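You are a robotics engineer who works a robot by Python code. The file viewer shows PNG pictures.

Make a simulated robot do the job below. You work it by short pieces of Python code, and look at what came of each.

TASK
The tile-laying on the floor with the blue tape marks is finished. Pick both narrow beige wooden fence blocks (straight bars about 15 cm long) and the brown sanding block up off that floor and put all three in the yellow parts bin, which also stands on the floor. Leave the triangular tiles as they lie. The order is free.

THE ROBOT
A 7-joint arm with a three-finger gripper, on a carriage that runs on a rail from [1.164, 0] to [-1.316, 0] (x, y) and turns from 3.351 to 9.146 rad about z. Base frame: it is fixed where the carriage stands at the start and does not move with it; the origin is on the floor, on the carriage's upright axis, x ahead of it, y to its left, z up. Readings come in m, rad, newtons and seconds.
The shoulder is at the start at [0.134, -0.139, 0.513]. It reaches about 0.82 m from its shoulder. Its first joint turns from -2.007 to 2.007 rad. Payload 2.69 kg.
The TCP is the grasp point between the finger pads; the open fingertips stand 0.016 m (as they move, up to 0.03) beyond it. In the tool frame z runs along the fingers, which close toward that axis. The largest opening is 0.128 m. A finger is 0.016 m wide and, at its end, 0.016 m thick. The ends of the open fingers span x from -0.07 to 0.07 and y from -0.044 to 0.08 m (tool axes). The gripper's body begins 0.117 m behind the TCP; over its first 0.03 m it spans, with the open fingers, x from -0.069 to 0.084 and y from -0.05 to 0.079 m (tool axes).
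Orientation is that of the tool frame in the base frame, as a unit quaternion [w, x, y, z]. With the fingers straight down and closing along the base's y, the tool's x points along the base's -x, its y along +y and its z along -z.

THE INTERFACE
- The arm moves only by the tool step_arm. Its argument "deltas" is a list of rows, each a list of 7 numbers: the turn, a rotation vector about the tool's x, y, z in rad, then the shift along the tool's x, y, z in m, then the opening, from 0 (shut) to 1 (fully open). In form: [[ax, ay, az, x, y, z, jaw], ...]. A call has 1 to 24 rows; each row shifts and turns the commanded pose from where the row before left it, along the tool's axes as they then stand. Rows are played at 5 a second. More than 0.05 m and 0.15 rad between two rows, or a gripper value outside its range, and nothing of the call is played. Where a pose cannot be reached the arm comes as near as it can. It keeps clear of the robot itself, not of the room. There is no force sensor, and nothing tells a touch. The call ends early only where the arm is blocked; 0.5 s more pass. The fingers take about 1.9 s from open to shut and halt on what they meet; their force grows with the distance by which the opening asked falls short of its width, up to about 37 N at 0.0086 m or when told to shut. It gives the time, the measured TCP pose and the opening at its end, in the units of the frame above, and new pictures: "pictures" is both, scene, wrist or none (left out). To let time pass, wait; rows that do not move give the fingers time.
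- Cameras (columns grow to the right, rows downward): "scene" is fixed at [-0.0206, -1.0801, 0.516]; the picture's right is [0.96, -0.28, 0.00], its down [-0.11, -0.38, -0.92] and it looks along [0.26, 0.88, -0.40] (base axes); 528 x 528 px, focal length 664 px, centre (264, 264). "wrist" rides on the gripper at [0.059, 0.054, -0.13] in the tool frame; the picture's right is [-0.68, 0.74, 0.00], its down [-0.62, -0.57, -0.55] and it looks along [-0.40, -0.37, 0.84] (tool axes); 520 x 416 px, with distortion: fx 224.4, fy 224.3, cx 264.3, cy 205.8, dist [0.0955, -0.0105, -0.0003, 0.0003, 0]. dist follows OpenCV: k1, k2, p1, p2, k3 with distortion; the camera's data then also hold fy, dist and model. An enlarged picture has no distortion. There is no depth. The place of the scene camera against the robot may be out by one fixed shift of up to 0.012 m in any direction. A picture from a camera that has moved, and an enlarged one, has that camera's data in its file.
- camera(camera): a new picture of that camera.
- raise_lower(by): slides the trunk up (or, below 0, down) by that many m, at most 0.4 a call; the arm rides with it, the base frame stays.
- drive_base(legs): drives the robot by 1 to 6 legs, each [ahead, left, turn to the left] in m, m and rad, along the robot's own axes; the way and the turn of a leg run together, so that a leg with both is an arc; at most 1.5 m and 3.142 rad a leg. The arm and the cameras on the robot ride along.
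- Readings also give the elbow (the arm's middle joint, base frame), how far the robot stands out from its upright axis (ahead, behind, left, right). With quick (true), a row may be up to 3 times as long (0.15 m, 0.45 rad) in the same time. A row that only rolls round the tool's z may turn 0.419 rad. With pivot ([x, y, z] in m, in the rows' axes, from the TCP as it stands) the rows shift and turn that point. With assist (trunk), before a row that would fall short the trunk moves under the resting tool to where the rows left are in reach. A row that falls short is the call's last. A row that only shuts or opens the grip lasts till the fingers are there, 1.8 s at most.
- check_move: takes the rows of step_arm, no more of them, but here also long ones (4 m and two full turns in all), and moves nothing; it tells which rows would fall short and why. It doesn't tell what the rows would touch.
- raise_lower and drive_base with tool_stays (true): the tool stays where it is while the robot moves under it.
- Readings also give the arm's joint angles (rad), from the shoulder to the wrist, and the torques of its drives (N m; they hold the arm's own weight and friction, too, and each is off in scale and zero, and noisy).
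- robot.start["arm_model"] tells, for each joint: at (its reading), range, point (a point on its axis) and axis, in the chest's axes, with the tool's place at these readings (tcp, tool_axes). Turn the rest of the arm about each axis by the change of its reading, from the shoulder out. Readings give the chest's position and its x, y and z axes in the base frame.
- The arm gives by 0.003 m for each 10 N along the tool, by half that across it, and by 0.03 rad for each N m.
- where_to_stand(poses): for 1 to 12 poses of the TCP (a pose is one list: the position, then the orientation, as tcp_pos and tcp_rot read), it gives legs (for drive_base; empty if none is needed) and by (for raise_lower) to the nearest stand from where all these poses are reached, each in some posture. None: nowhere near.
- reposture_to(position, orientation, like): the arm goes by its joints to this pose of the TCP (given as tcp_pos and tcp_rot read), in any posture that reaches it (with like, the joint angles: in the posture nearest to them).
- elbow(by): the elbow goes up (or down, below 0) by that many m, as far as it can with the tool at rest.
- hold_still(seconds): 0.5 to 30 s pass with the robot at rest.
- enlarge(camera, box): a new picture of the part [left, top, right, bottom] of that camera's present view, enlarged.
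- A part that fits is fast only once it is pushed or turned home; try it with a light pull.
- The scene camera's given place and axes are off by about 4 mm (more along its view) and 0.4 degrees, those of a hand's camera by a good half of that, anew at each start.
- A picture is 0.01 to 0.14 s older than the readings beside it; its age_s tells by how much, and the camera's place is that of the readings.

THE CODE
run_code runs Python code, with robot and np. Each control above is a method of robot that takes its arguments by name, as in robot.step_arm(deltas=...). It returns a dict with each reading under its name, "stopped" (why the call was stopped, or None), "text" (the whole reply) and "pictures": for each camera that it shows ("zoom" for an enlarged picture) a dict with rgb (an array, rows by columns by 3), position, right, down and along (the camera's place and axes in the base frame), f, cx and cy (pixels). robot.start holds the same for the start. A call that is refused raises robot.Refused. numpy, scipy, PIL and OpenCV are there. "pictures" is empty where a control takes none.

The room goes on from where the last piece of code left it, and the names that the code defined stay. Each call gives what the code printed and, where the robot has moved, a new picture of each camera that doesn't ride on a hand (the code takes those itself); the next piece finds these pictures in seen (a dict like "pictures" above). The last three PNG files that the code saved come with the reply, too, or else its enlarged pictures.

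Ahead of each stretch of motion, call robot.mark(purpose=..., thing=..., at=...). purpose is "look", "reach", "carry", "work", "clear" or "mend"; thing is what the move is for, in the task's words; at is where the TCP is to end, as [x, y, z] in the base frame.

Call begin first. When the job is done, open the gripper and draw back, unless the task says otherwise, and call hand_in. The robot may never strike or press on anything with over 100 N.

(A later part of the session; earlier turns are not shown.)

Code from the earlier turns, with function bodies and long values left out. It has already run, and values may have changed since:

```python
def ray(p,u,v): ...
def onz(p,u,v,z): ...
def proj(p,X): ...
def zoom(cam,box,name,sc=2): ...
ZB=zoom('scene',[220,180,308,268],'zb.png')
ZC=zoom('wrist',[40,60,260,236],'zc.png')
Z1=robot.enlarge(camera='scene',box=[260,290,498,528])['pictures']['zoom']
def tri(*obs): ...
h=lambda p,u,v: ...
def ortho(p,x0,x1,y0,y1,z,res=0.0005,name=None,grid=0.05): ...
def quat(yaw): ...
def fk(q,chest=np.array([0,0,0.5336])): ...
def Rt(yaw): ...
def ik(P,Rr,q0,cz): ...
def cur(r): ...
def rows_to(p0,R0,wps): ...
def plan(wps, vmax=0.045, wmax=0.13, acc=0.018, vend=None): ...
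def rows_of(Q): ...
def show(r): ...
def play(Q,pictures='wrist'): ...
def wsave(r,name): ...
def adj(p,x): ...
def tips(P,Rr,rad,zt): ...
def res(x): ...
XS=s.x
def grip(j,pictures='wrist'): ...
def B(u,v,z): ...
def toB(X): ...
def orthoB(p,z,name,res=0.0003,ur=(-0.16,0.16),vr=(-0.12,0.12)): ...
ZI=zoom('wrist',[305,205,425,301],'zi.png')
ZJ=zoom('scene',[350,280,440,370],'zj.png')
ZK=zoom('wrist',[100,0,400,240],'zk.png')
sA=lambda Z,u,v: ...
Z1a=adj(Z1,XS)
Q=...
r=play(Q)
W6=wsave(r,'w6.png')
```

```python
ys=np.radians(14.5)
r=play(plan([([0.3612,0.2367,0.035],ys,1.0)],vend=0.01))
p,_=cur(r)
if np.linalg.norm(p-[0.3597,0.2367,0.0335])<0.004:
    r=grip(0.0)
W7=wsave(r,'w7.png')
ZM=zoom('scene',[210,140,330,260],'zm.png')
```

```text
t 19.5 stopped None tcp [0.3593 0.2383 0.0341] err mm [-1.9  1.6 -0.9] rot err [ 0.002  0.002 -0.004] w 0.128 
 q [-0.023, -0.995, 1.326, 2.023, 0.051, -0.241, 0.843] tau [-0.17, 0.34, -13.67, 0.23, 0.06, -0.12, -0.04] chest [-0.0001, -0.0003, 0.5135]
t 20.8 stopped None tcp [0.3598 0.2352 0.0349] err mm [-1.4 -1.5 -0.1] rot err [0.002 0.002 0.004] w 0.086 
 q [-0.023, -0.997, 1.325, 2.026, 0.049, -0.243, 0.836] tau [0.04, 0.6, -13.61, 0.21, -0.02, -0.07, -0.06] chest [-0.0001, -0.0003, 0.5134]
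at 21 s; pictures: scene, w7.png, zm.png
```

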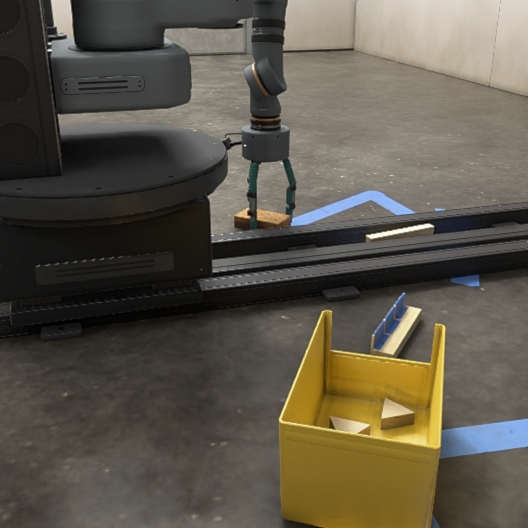

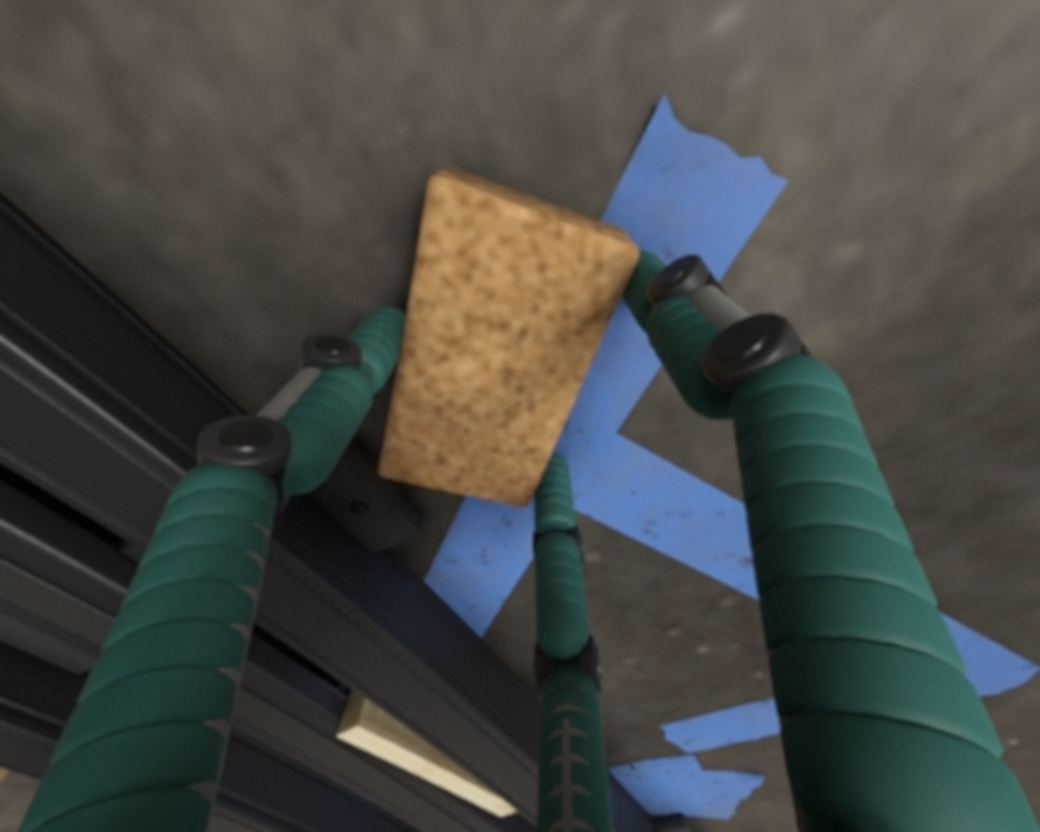

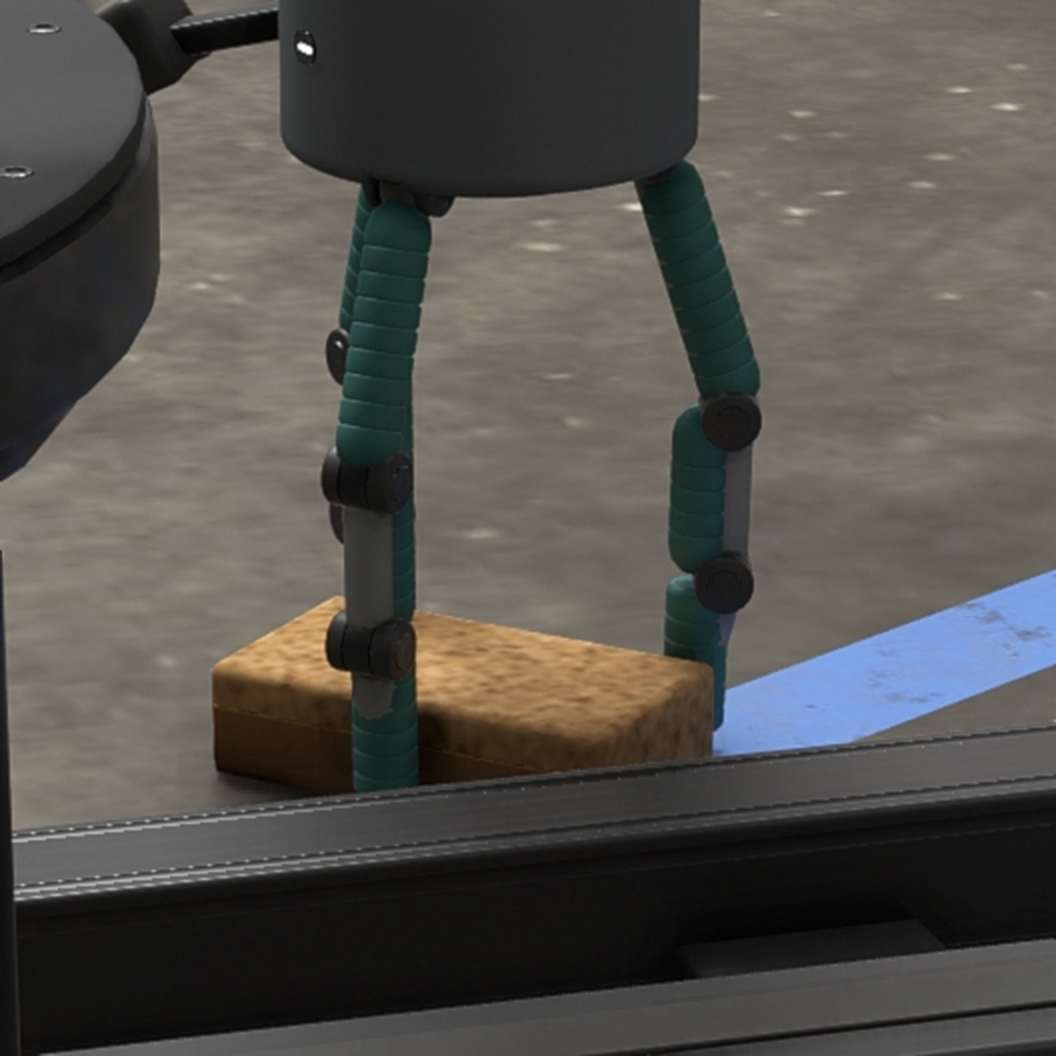

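```python
robot.mark(purpose='carry',thing='sanding block',at=list(B(-0.003,0.0148,0.056)))
Q=plan([([0.368,0.235,0.095],np.radians(14),0),([0.47,0.14,0.135],np.radians(2),0),([0.53,-0.05,0.14],np.radians(-15),0)],vmax=0.04,acc=0.014)
print(len(Q),robot.check_move(deltas=rows_of(Q))['text'])
r=play(Q)
W8=wsave(r,'w8.png')
ZN=zoom('wrist',[270,20,470,180],'zn.png')
ortho(ZN,0.47,0.72,-0.06,0.14,0.0325,res=0.00025,name='o1.png',grid=0.02);
```

```text
14 every row is in reach
t 24.1 stopped None tcp [ 0.5291 -0.0512  0.1385] err mm [-0.9 -1.2 -1.5] rot err [ 0.002 -0.002  0.003] w 0.0855 
 q [0.435, -0.482, 1.016, 2.002, -0.03, 0.141, 0.267] tau [-0.35, 1.08, -14.2, -1.41, -0.06, -0.06, -0.04] chest [-0.0004, -0.0004, 0.5248]
at 24 s; pictures: scene, w8.png, zn.png, o1.png
```

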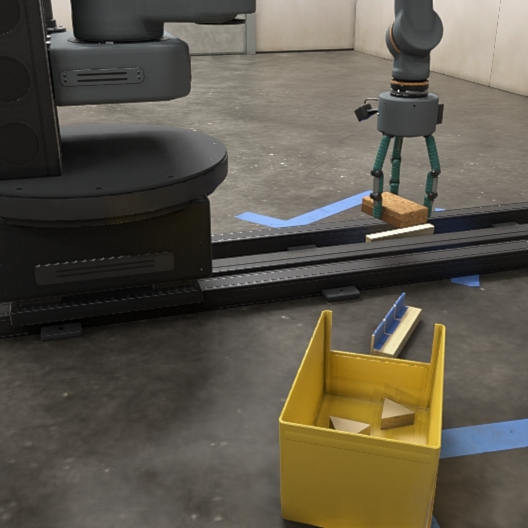

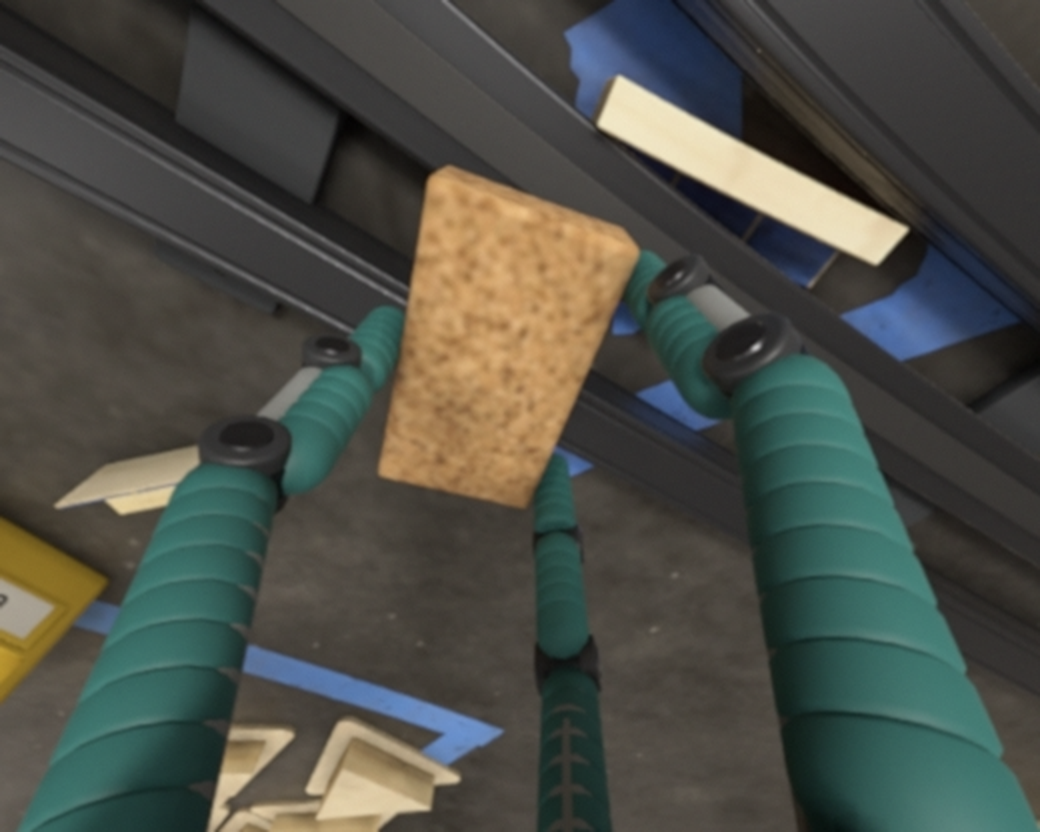

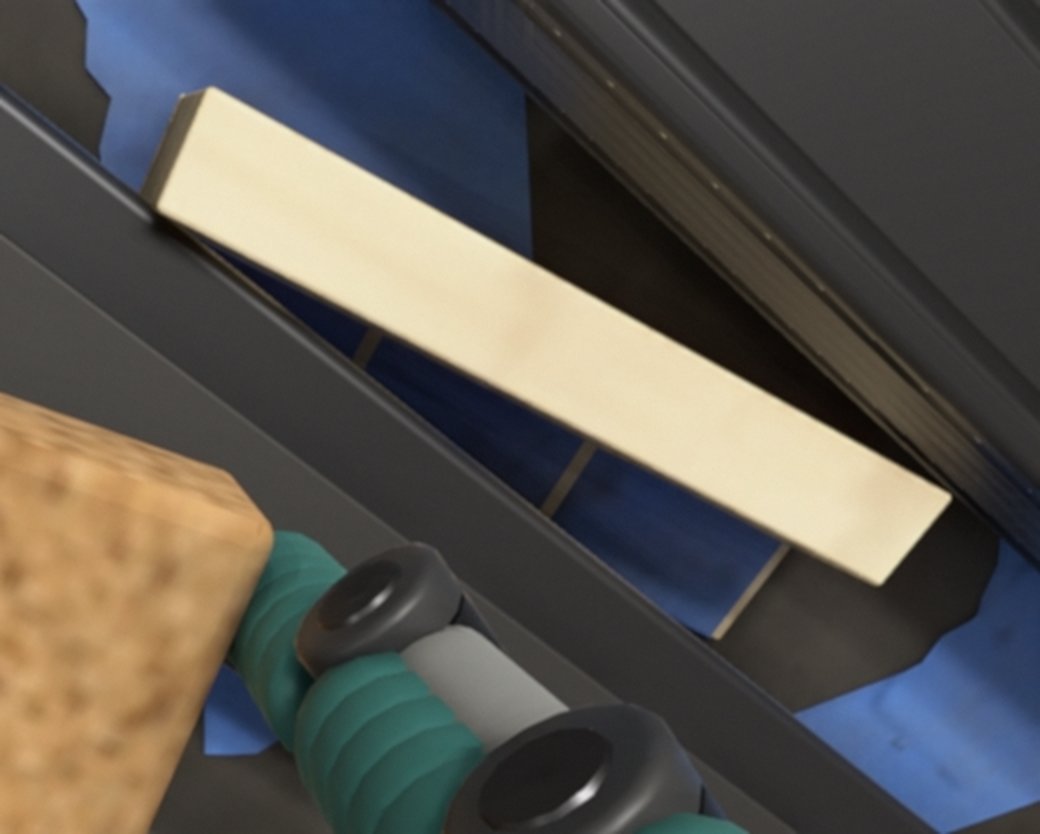

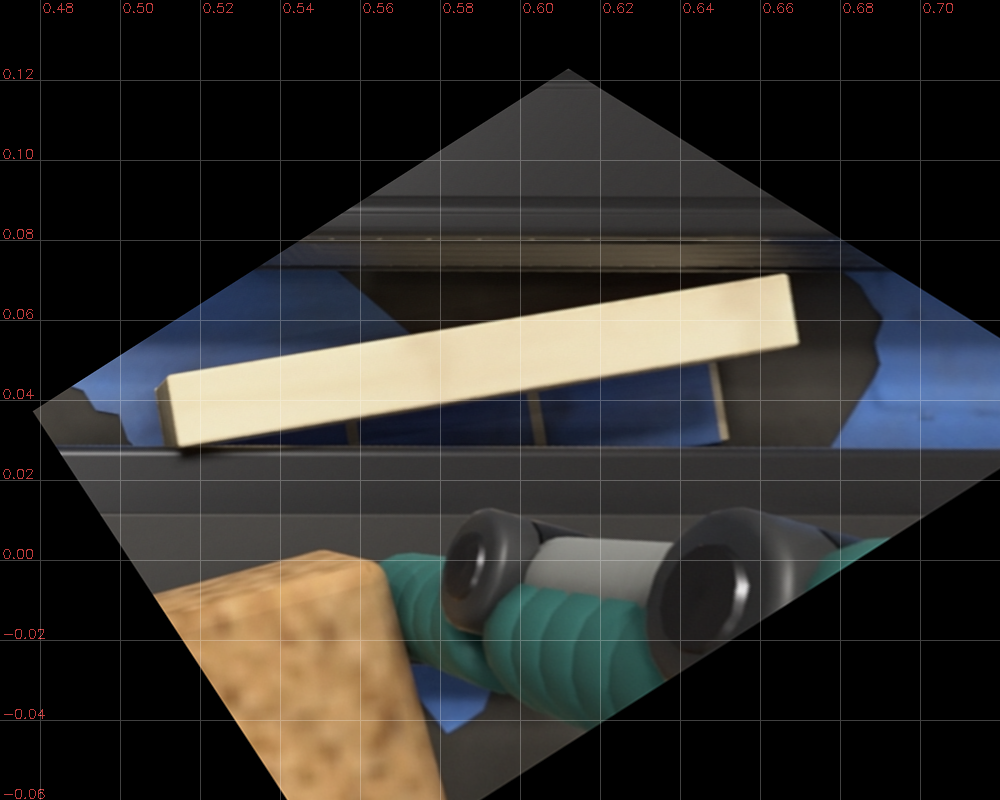

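```python
yb=np.radians(-61.5)
Q=plan([([0.46,-0.27,0.185],np.radians(-36),0),(B(0.09,0.016,0.195),np.radians(-56),0),(B(-0.003,0.0148,0.18),yb,0)],vmax=0.04,acc=0.014)
print(len(Q),robot.check_move(deltas=rows_of(Q))['text'])
r=play(Q)
W9=wsave(r,'w9.png')
orthoB(W9,0.125,'o1.png')
p,Rr=cur(r);orthoB(W9,p[2]-0.003,'o2.png');print(toB(p))
```

```text
18 every row is in reach
t 28.1 stopped None tcp [ 0.2636 -0.5398  0.1792] err mm [-0.8  0.4 -0.8] rot err [-0.009  0.005  0.003] w 0.0855 
 q [1.23, -0.031, 1.068, 1.532, -0.171, 0.623, -0.279] tau [-0.43, 0.59, -17.12, -3.87, -0.11, 0.09, -0.02] chest [-0.0, -0.0006, 0.5334]
[-0.0031  0.0139  0.1792]
at 28 s; pictures: scene, w9.png, o1.png, o2.png
```

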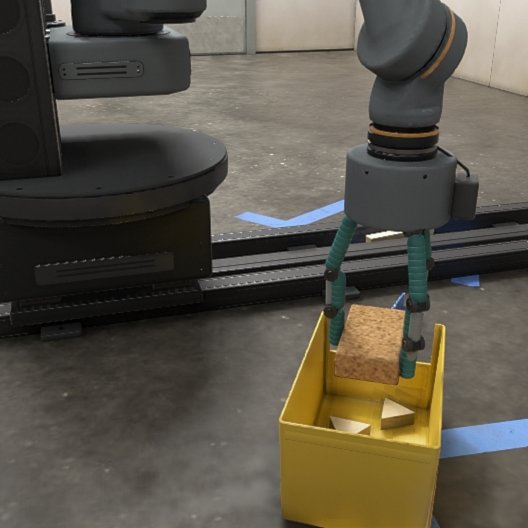

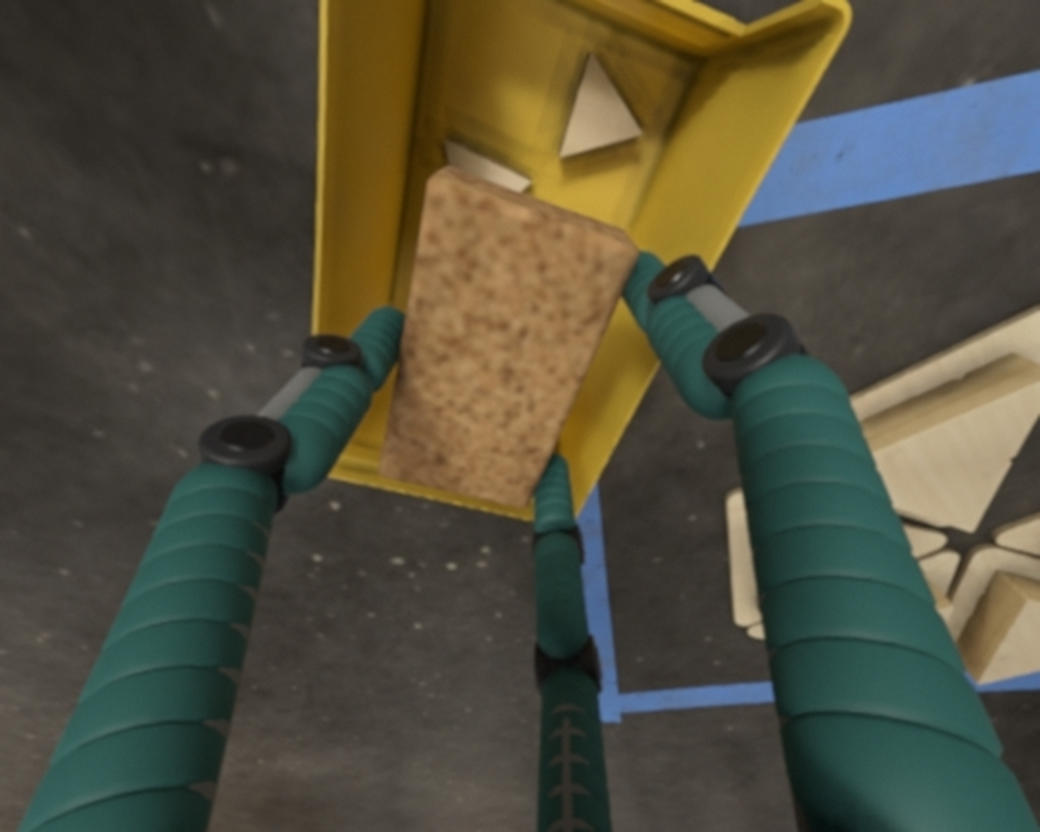

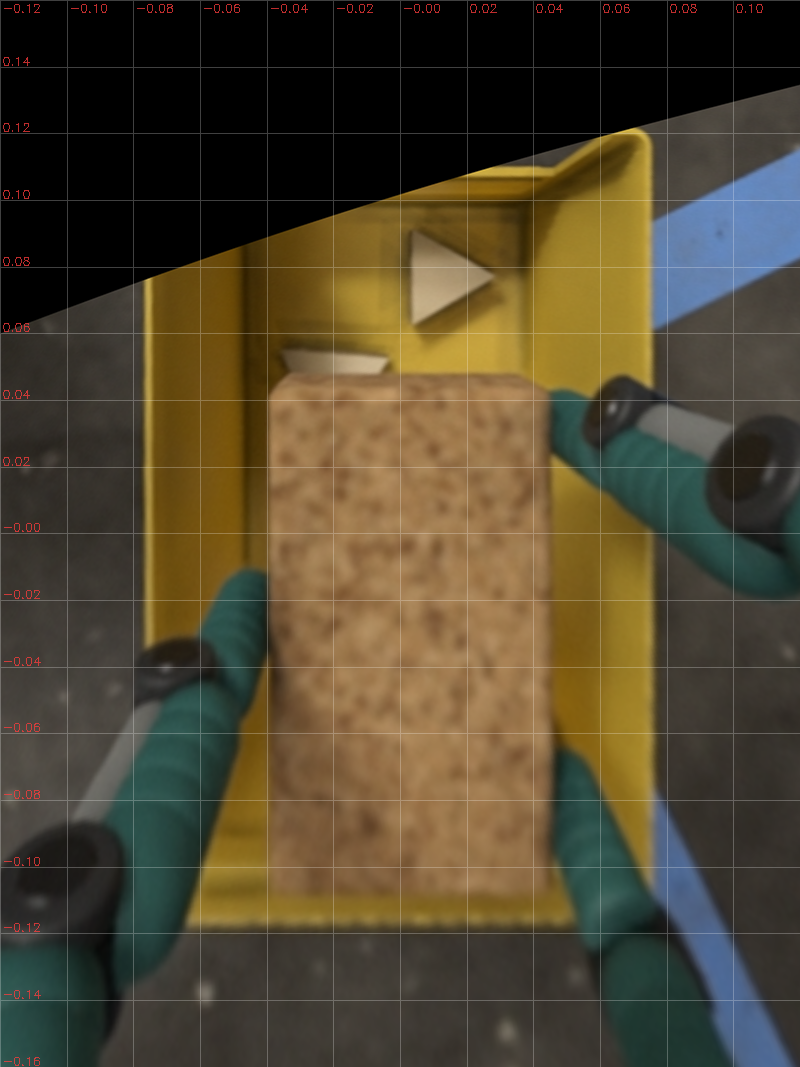

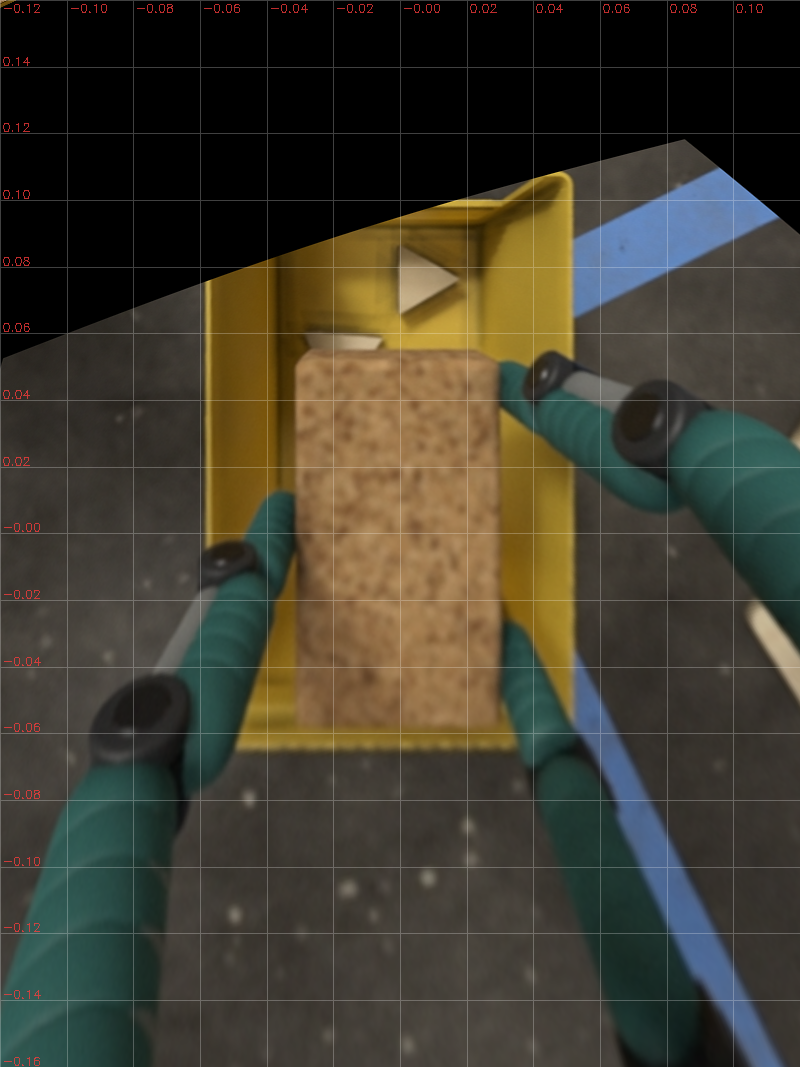

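```python
r=play(plan([(B(-0.003,0.0152,0.0555),yb,0)],vmax=0.035,vend=0.007))
if not r['stopped']:
    robot.mark(purpose='clear',thing='sanding block',at=list(B(0,0.015,0.18)))
    r=grip(0.79)
W10=wsave(r,'w10.png')
ZO=zoom('scene',[270,290,470,490],'zo.png')
```

```text
t 29.7 stopped None tcp [ 0.262  -0.5408  0.0555] err mm [-2.8 -0.4  0. ] rot err [-0.001 -0.002 -0.004] w 0.0855 
 q [1.215, -0.005, 1.456, 1.244, -0.127, 0.508, -0.264] tau [0.36, 0.31, -16.24, -2.66, -0.07, -0.12, -0.08] chest [-0.0001, -0.0005, 0.5335]
t 30.5 stopped None tcp [ 0.265  -0.5412  0.0537] err mm [ 0.2 -0.8 -1.8] rot err [ 0.     0.    -0.004] w 0.1006 
 q [1.215, -0.005, 1.463, 1.236, -0.127, 0.511, -0.264] tau [-0.06, 0.58, -17.63, -2.84, 0.01, -0.09, -0.02] chest [-0.0, -0.0006, 0.5334]
at 31 s; pictures: scene, w10.png, zo.png
```

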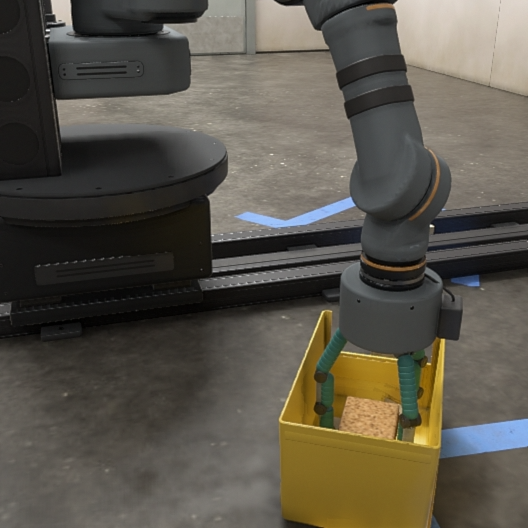

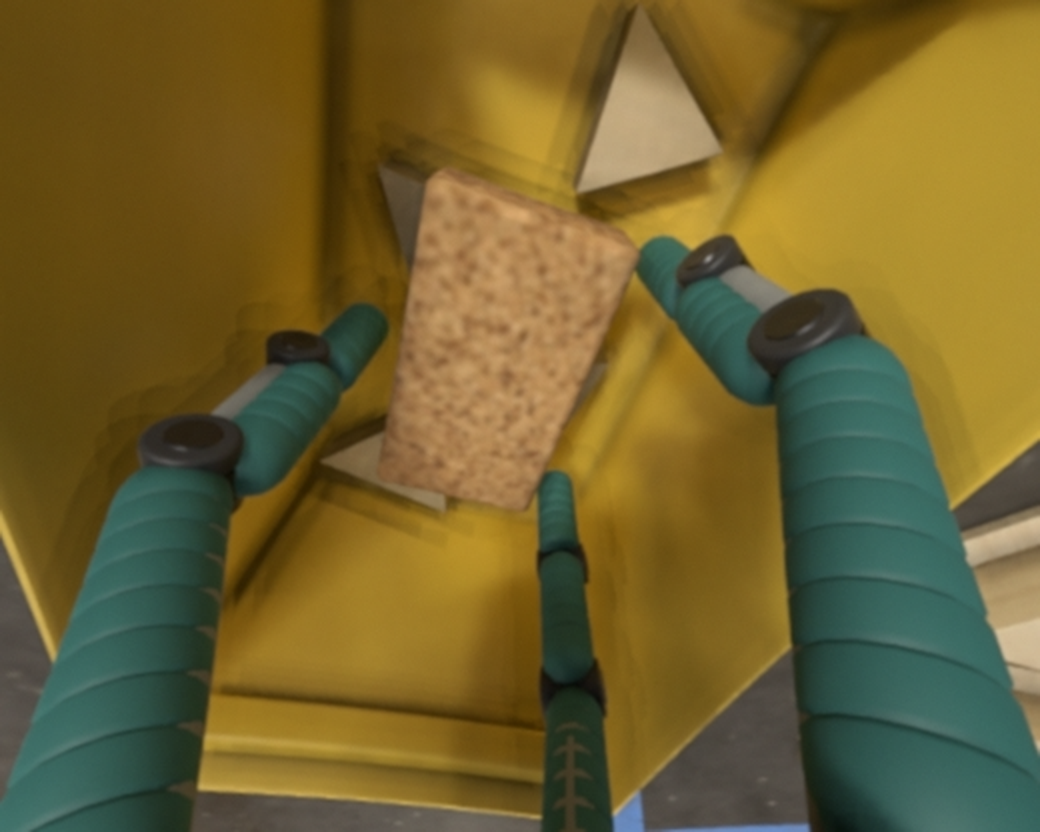

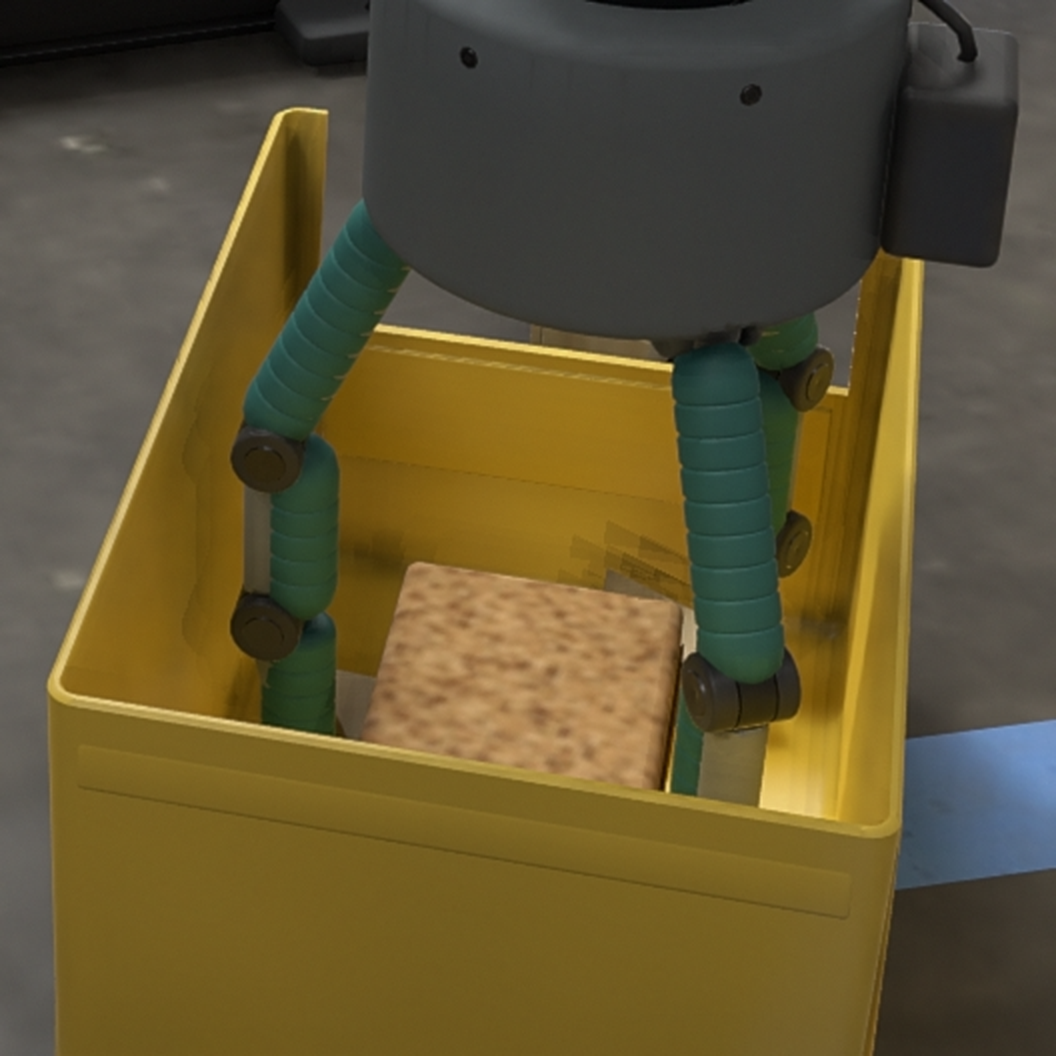

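```python
robot.mark(purpose='mend',thing='fallen fence block',at=[0.424,-0.294,0.034])
Q=plan([(B(-0.003,0.0152,0.14),yb,0.79),(B(0.04,0.016,0.185),yb,0.79),(B(0.19,0.02,0.17),np.radians(-68),0.66),([0.4245,-0.294,0.115],np.radians(-74),0.6)])
print(len(Q),robot.check_move(deltas=rows_of(Q))['text'])
r=play(Q)
W11=wsave(r,'w11.png')
ortho(W11,0.32,0.52,-0.39,-0.19,0.018,res=0.00022,name='o1.png',grid=0.02);
ortho(W11,0.32,0.52,-0.39,-0.19,0.041,res=0.00022,name='o2.png',grid=0.02);
```

```text
12 every row is in reach
t 33.4 stopped None tcp [ 0.4244 -0.2942  0.1145] err mm [-0.1 -0.2 -0.5] rot err [-0.003 -0.     0.002] w 0.0768 
 q [0.695, -0.021, 1.124, 2.011, -0.005, 0.007, 0.618] tau [0.5, 0.2, -14.37, -1.07, -0.1, 0.07, -0.03] chest [-0.0, -0.0006, 0.5334]
at 33 s; pictures: scene, w11.png, o1.png, o2.png
```

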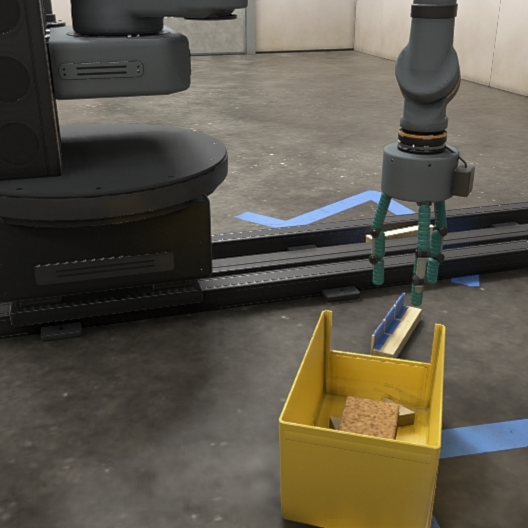

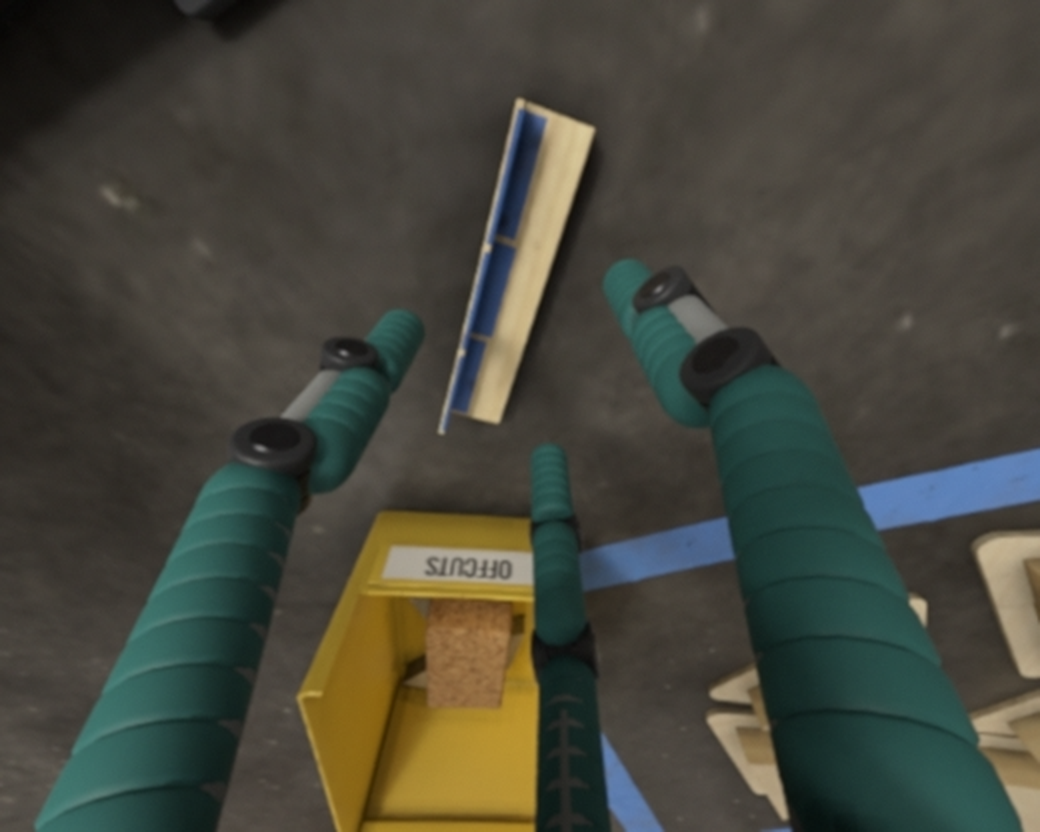

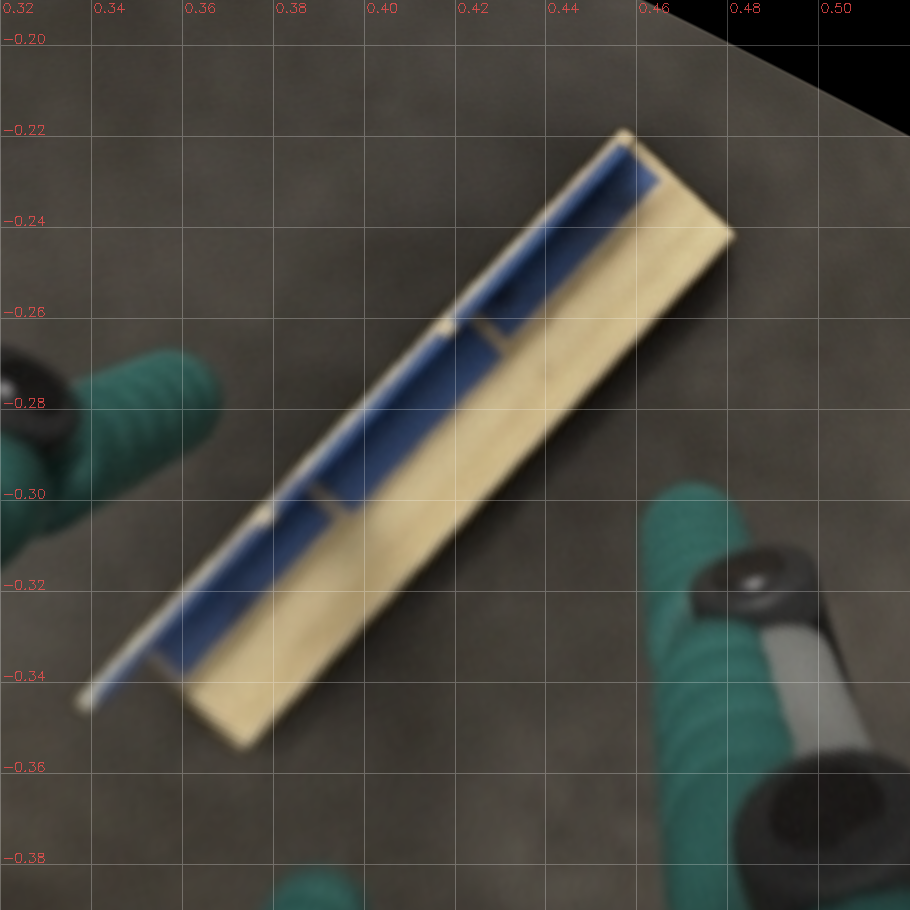

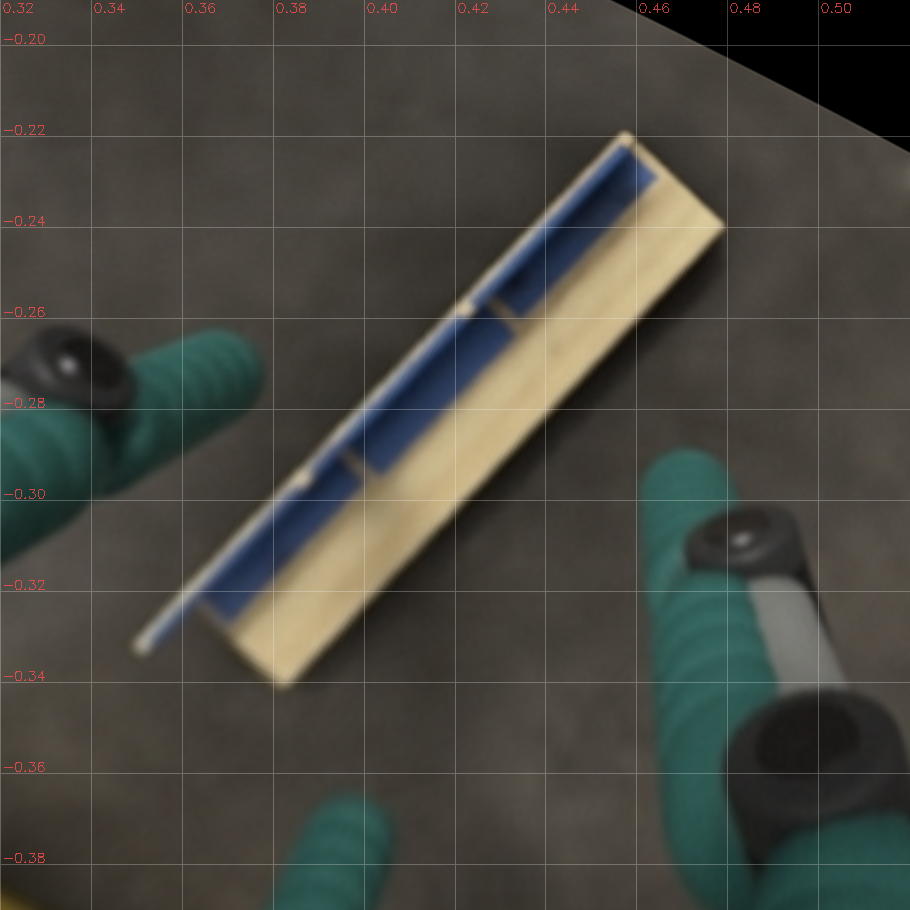

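```python
yf=np.radians(-73.6)
r=play(plan([([0.4218,-0.2926,0.0345],yf,0.58)],vend=0.009))
p,_=cur(r)
if np.linalg.norm(p-[0.4213,-0.2926,0.034])<0.004:
    r=grip(0.0)
W12=wsave(r,'w12.png');P12,R12=cur(r)
ZP=zoom('scene',[350,270,450,370],'zp.png')
```

```text
t 34.9 stopped None tcp [ 0.4205 -0.2946  0.0348] err mm [-1.3 -2.   0.3] rot err [-0.003 -0.    -0.005] w 0.0749 
 q [0.812, -0.195, 1.293, 1.897, 0.017, -0.056, 0.684] tau [0.16, 0.76, -14.76, -0.33, -0.11, -0.11, -0.02] chest [-0.0006, 0.0004, 0.5037]
t 35.8 stopped None tcp [ 0.4204 -0.2947  0.035 ] err mm [-1.4 -2.1  0.5] rot err [0.    0.    0.002] w 0.0472 
 q [0.812, -0.195, 1.292, 1.899, 0.014, -0.056, 0.681] tau [-0.23, 0.87, -14.67, -0.76, -0.12, 0.06, -0.02] chest [-0.0006, 0.0004, 0.5037]
at 36 s; pictures: scene, w12.png, zp.png
```

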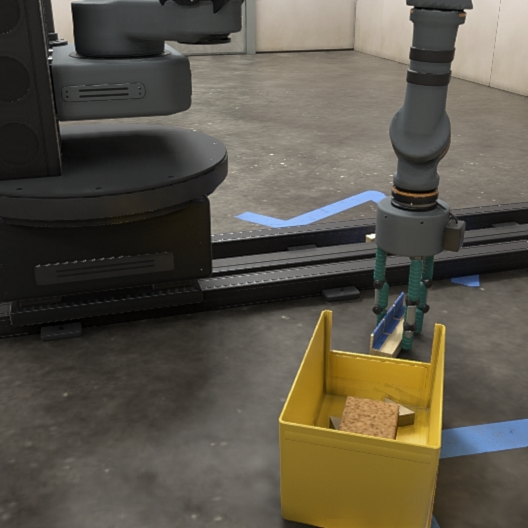

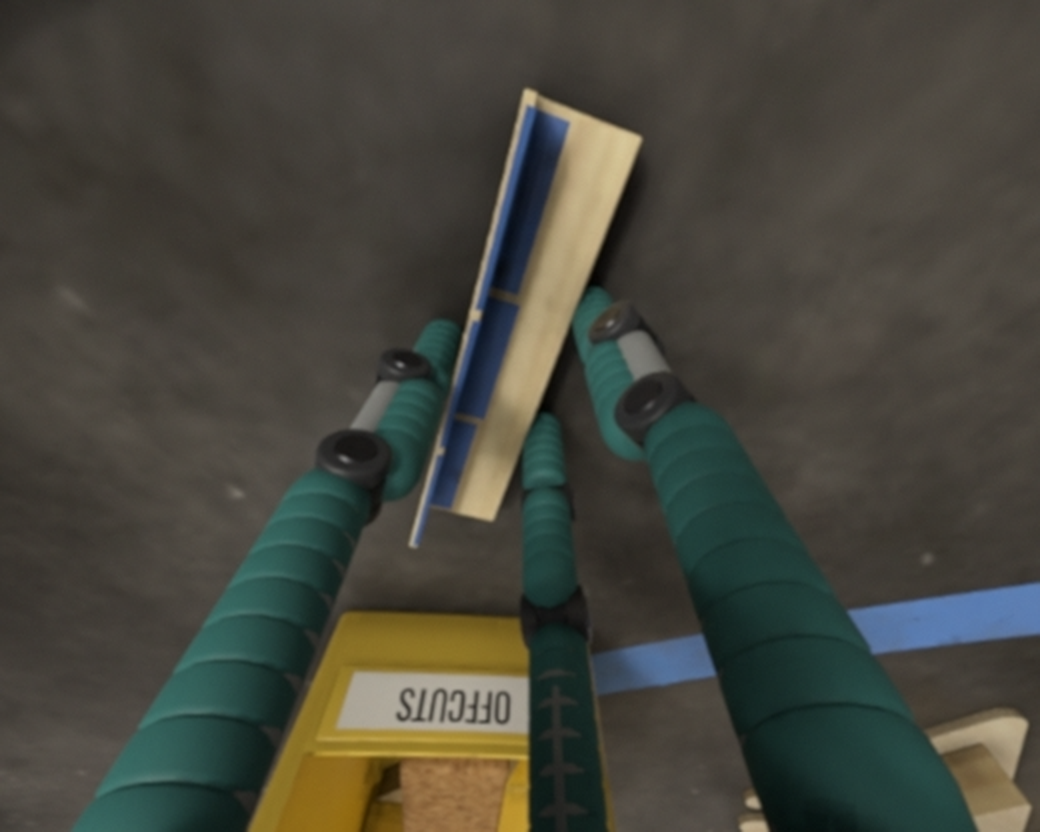

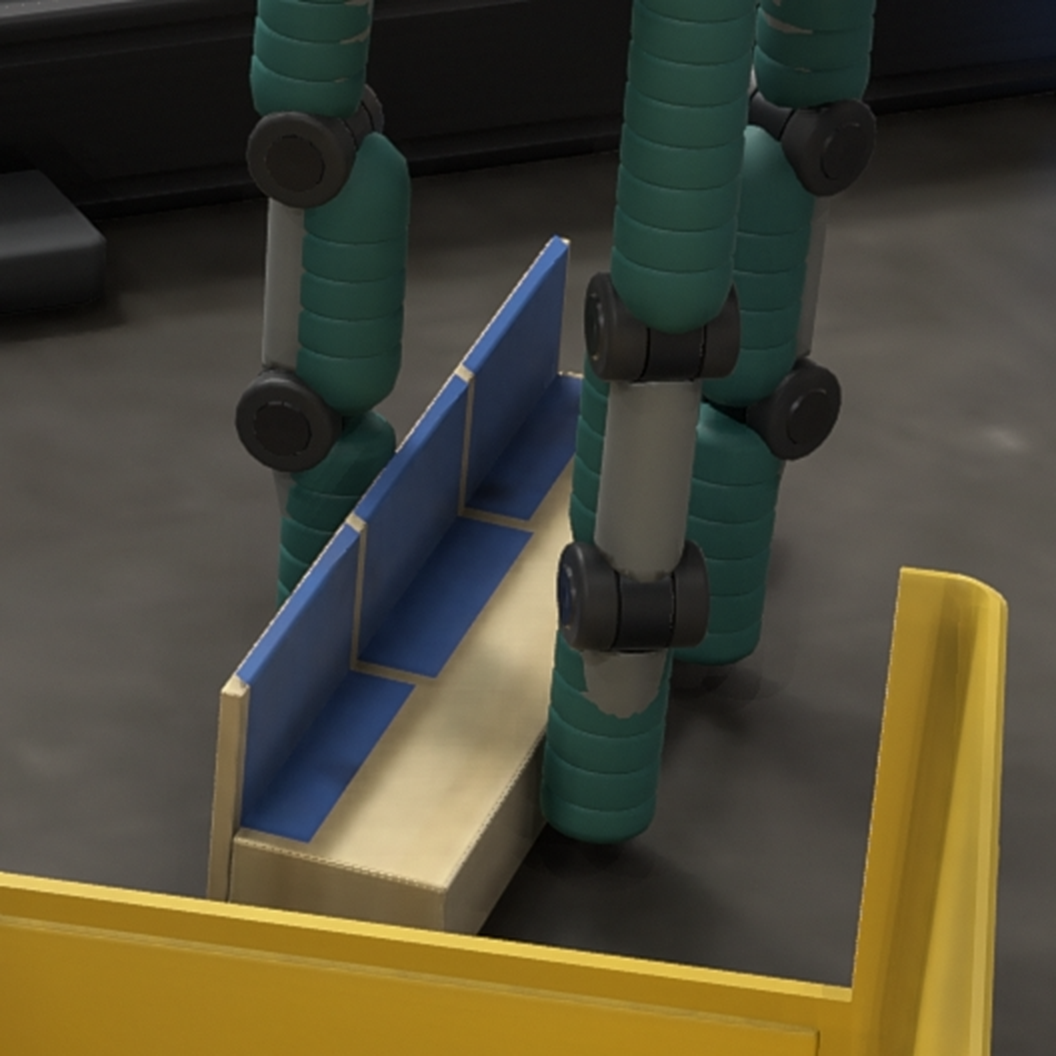

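```python
robot.mark(purpose='carry',thing='fallen fence block',at=list(B(0,-0.0117,0.088)))
yb=np.radians(-61.6)
Q=plan([([0.418,-0.298,0.105],np.radians(-73),0),(B(0.2,0.008,0.17),np.radians(-66),0),(B(0.06,-0.010,0.175),yb,0),(B(0.0,-0.0117,0.15),yb,0)],vmax=0.038,acc=0.013)
print(len(Q),robot.check_move(deltas=rows_of(Q))['text'])
r=play(Q)
W13=wsave(r,'w13.png')
p,Rr=cur(r);print(toB(p))
orthoB(W13,0.0525,'o1.png');orthoB(W13,p[2]-0.035+0.018,'o2.png')
```

```text
14 every row is in reach
t 39.1 stopped None tcp [ 0.2407 -0.5236  0.1492] err mm [-2.7  0.2 -0.8] rot err [-0.003 -0.001 -0.003] w 0.0472 
 q [1.309, -0.101, 1.04, 1.665, -0.131, 0.499, -0.253] tau [-0.32, 0.61, -16.21, -3.37, -0.11, 0.09, -0.02] chest [0.0006, 0.0007, 0.5134]
[-0.0013 -0.0141  0.1492]
at 39 s; pictures: scene, w13.png, o1.png, o2.png
```

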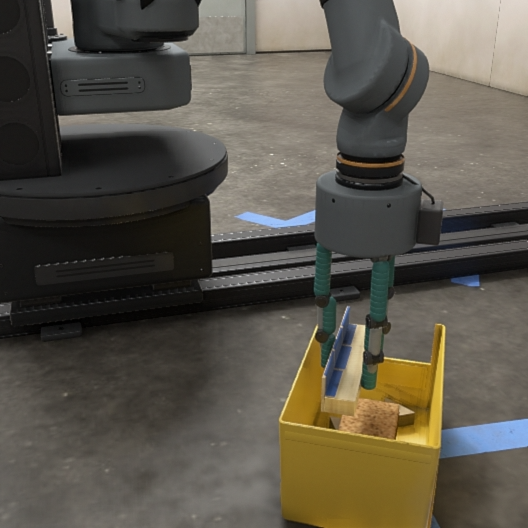

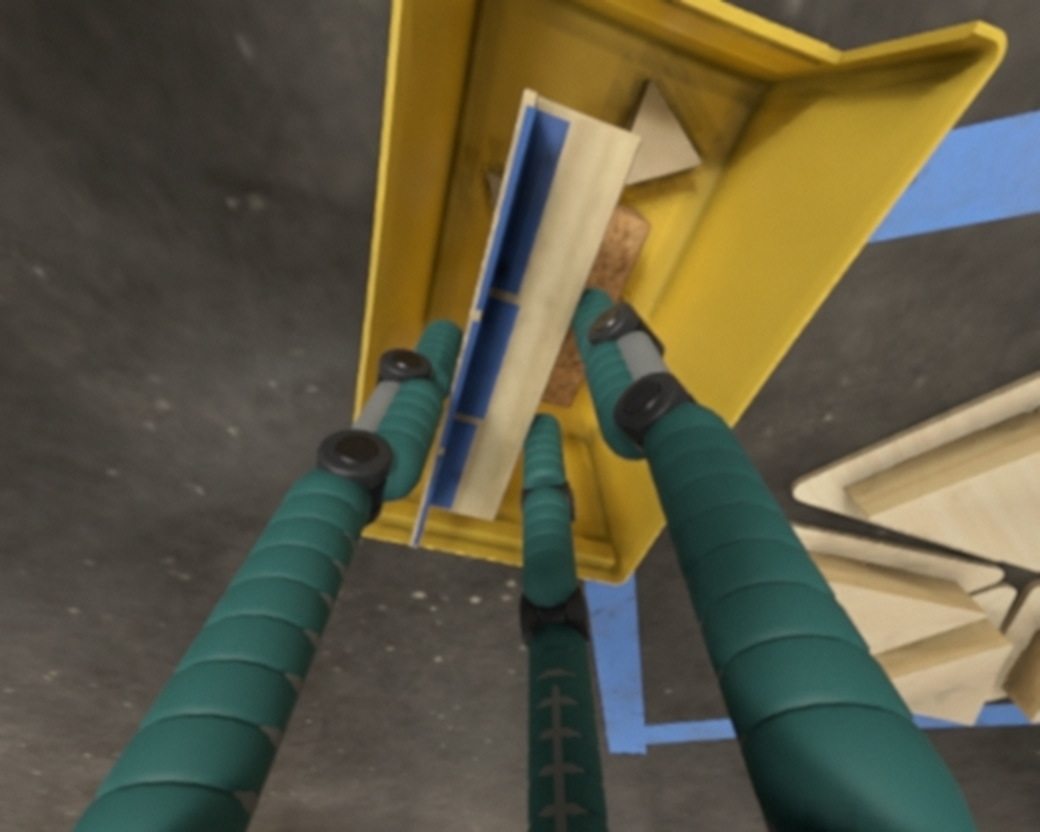

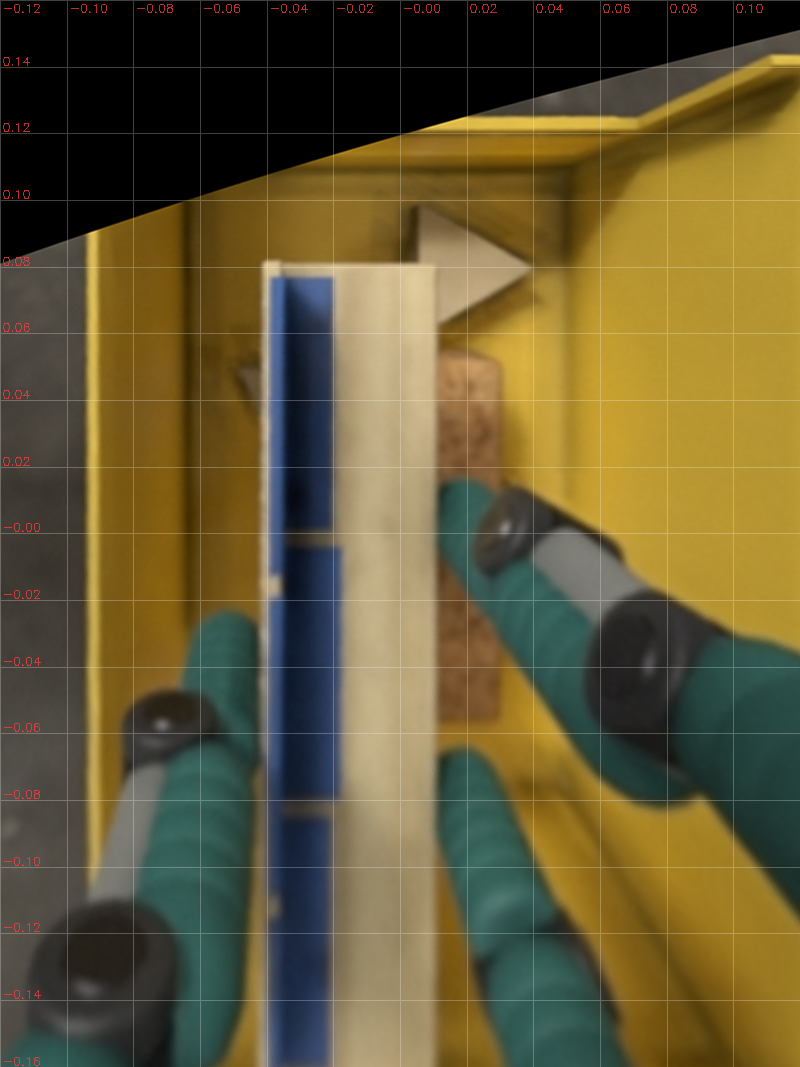

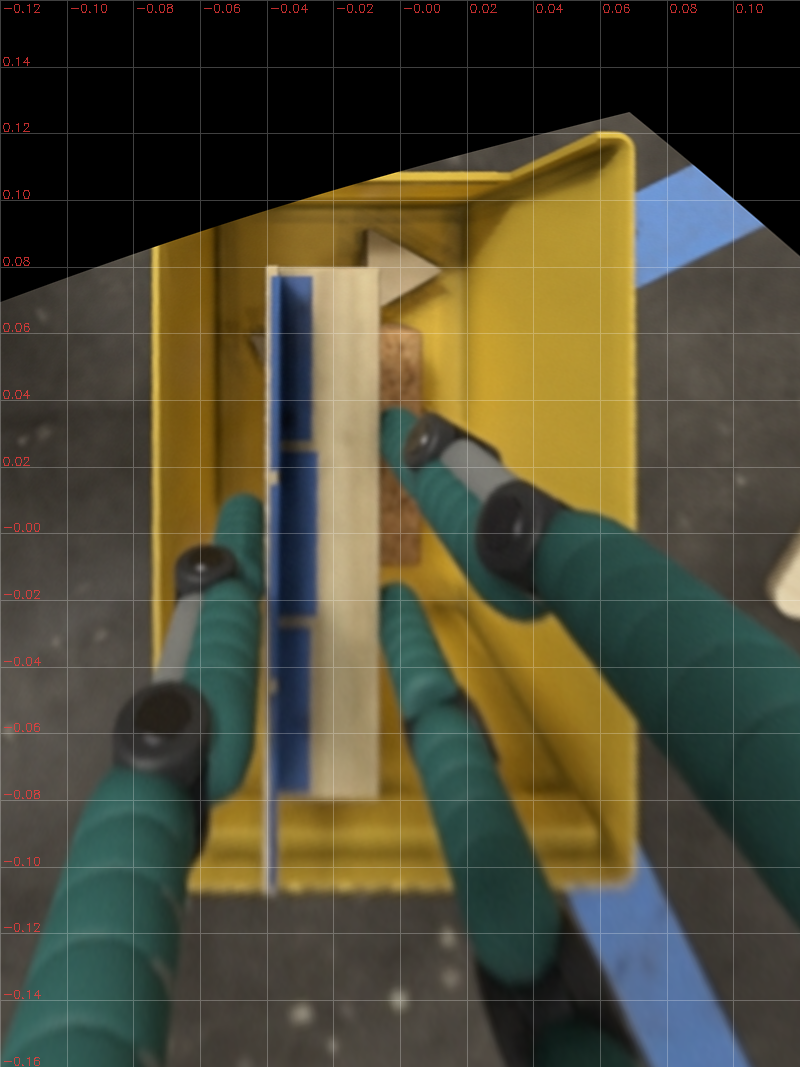

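```python
r=play(plan([(B(0.0,-0.0085,0.088),yb,0)],vmax=0.03,vend=0.006))
print(toB(cur(r)[0]))
if not r['stopped']:
    robot.mark(purpose='clear',thing='fallen fence block',at=list(B(0,-0.009,0.18)))
    r=grip(0.45)
W14=wsave(r,'w14.png')
ZO=zoom('scene',[270,290,470,490],'zo.png')
orthoB(W14,0.0525,'o1.png')
```

```text
t 40.5 stopped None tcp [ 0.2448 -0.526   0.0882] err mm [-1.4 -0.6  0.2] rot err [-0.003 -0.001 -0.003] w 0.0472 
 q [1.292, -0.084, 1.236, 1.538, -0.112, 0.421, -0.232] tau [0.04, 0.58, -17.12, -2.82, 0.07, -0.04, -0.09] chest [0.0006, 0.0006, 0.5134]
[-0.0012 -0.0094  0.0882]
t 41.1 stopped None tcp [ 0.2449 -0.5261  0.0883] err mm [-1.3 -0.7  0.3] rot err [-0.003 -0.001 -0.003] w 0.0572 
 q [1.292, -0.084, 1.236, 1.538, -0.112, 0.421, -0.232] tau [0.01, 0.55, -16.9, -2.77, -0.03, 0.05, -0.06] chest [0.0006, 0.0007, 0.5134]
at 41 s; pictures: scene, w14.png, zo.png, o1.png
```

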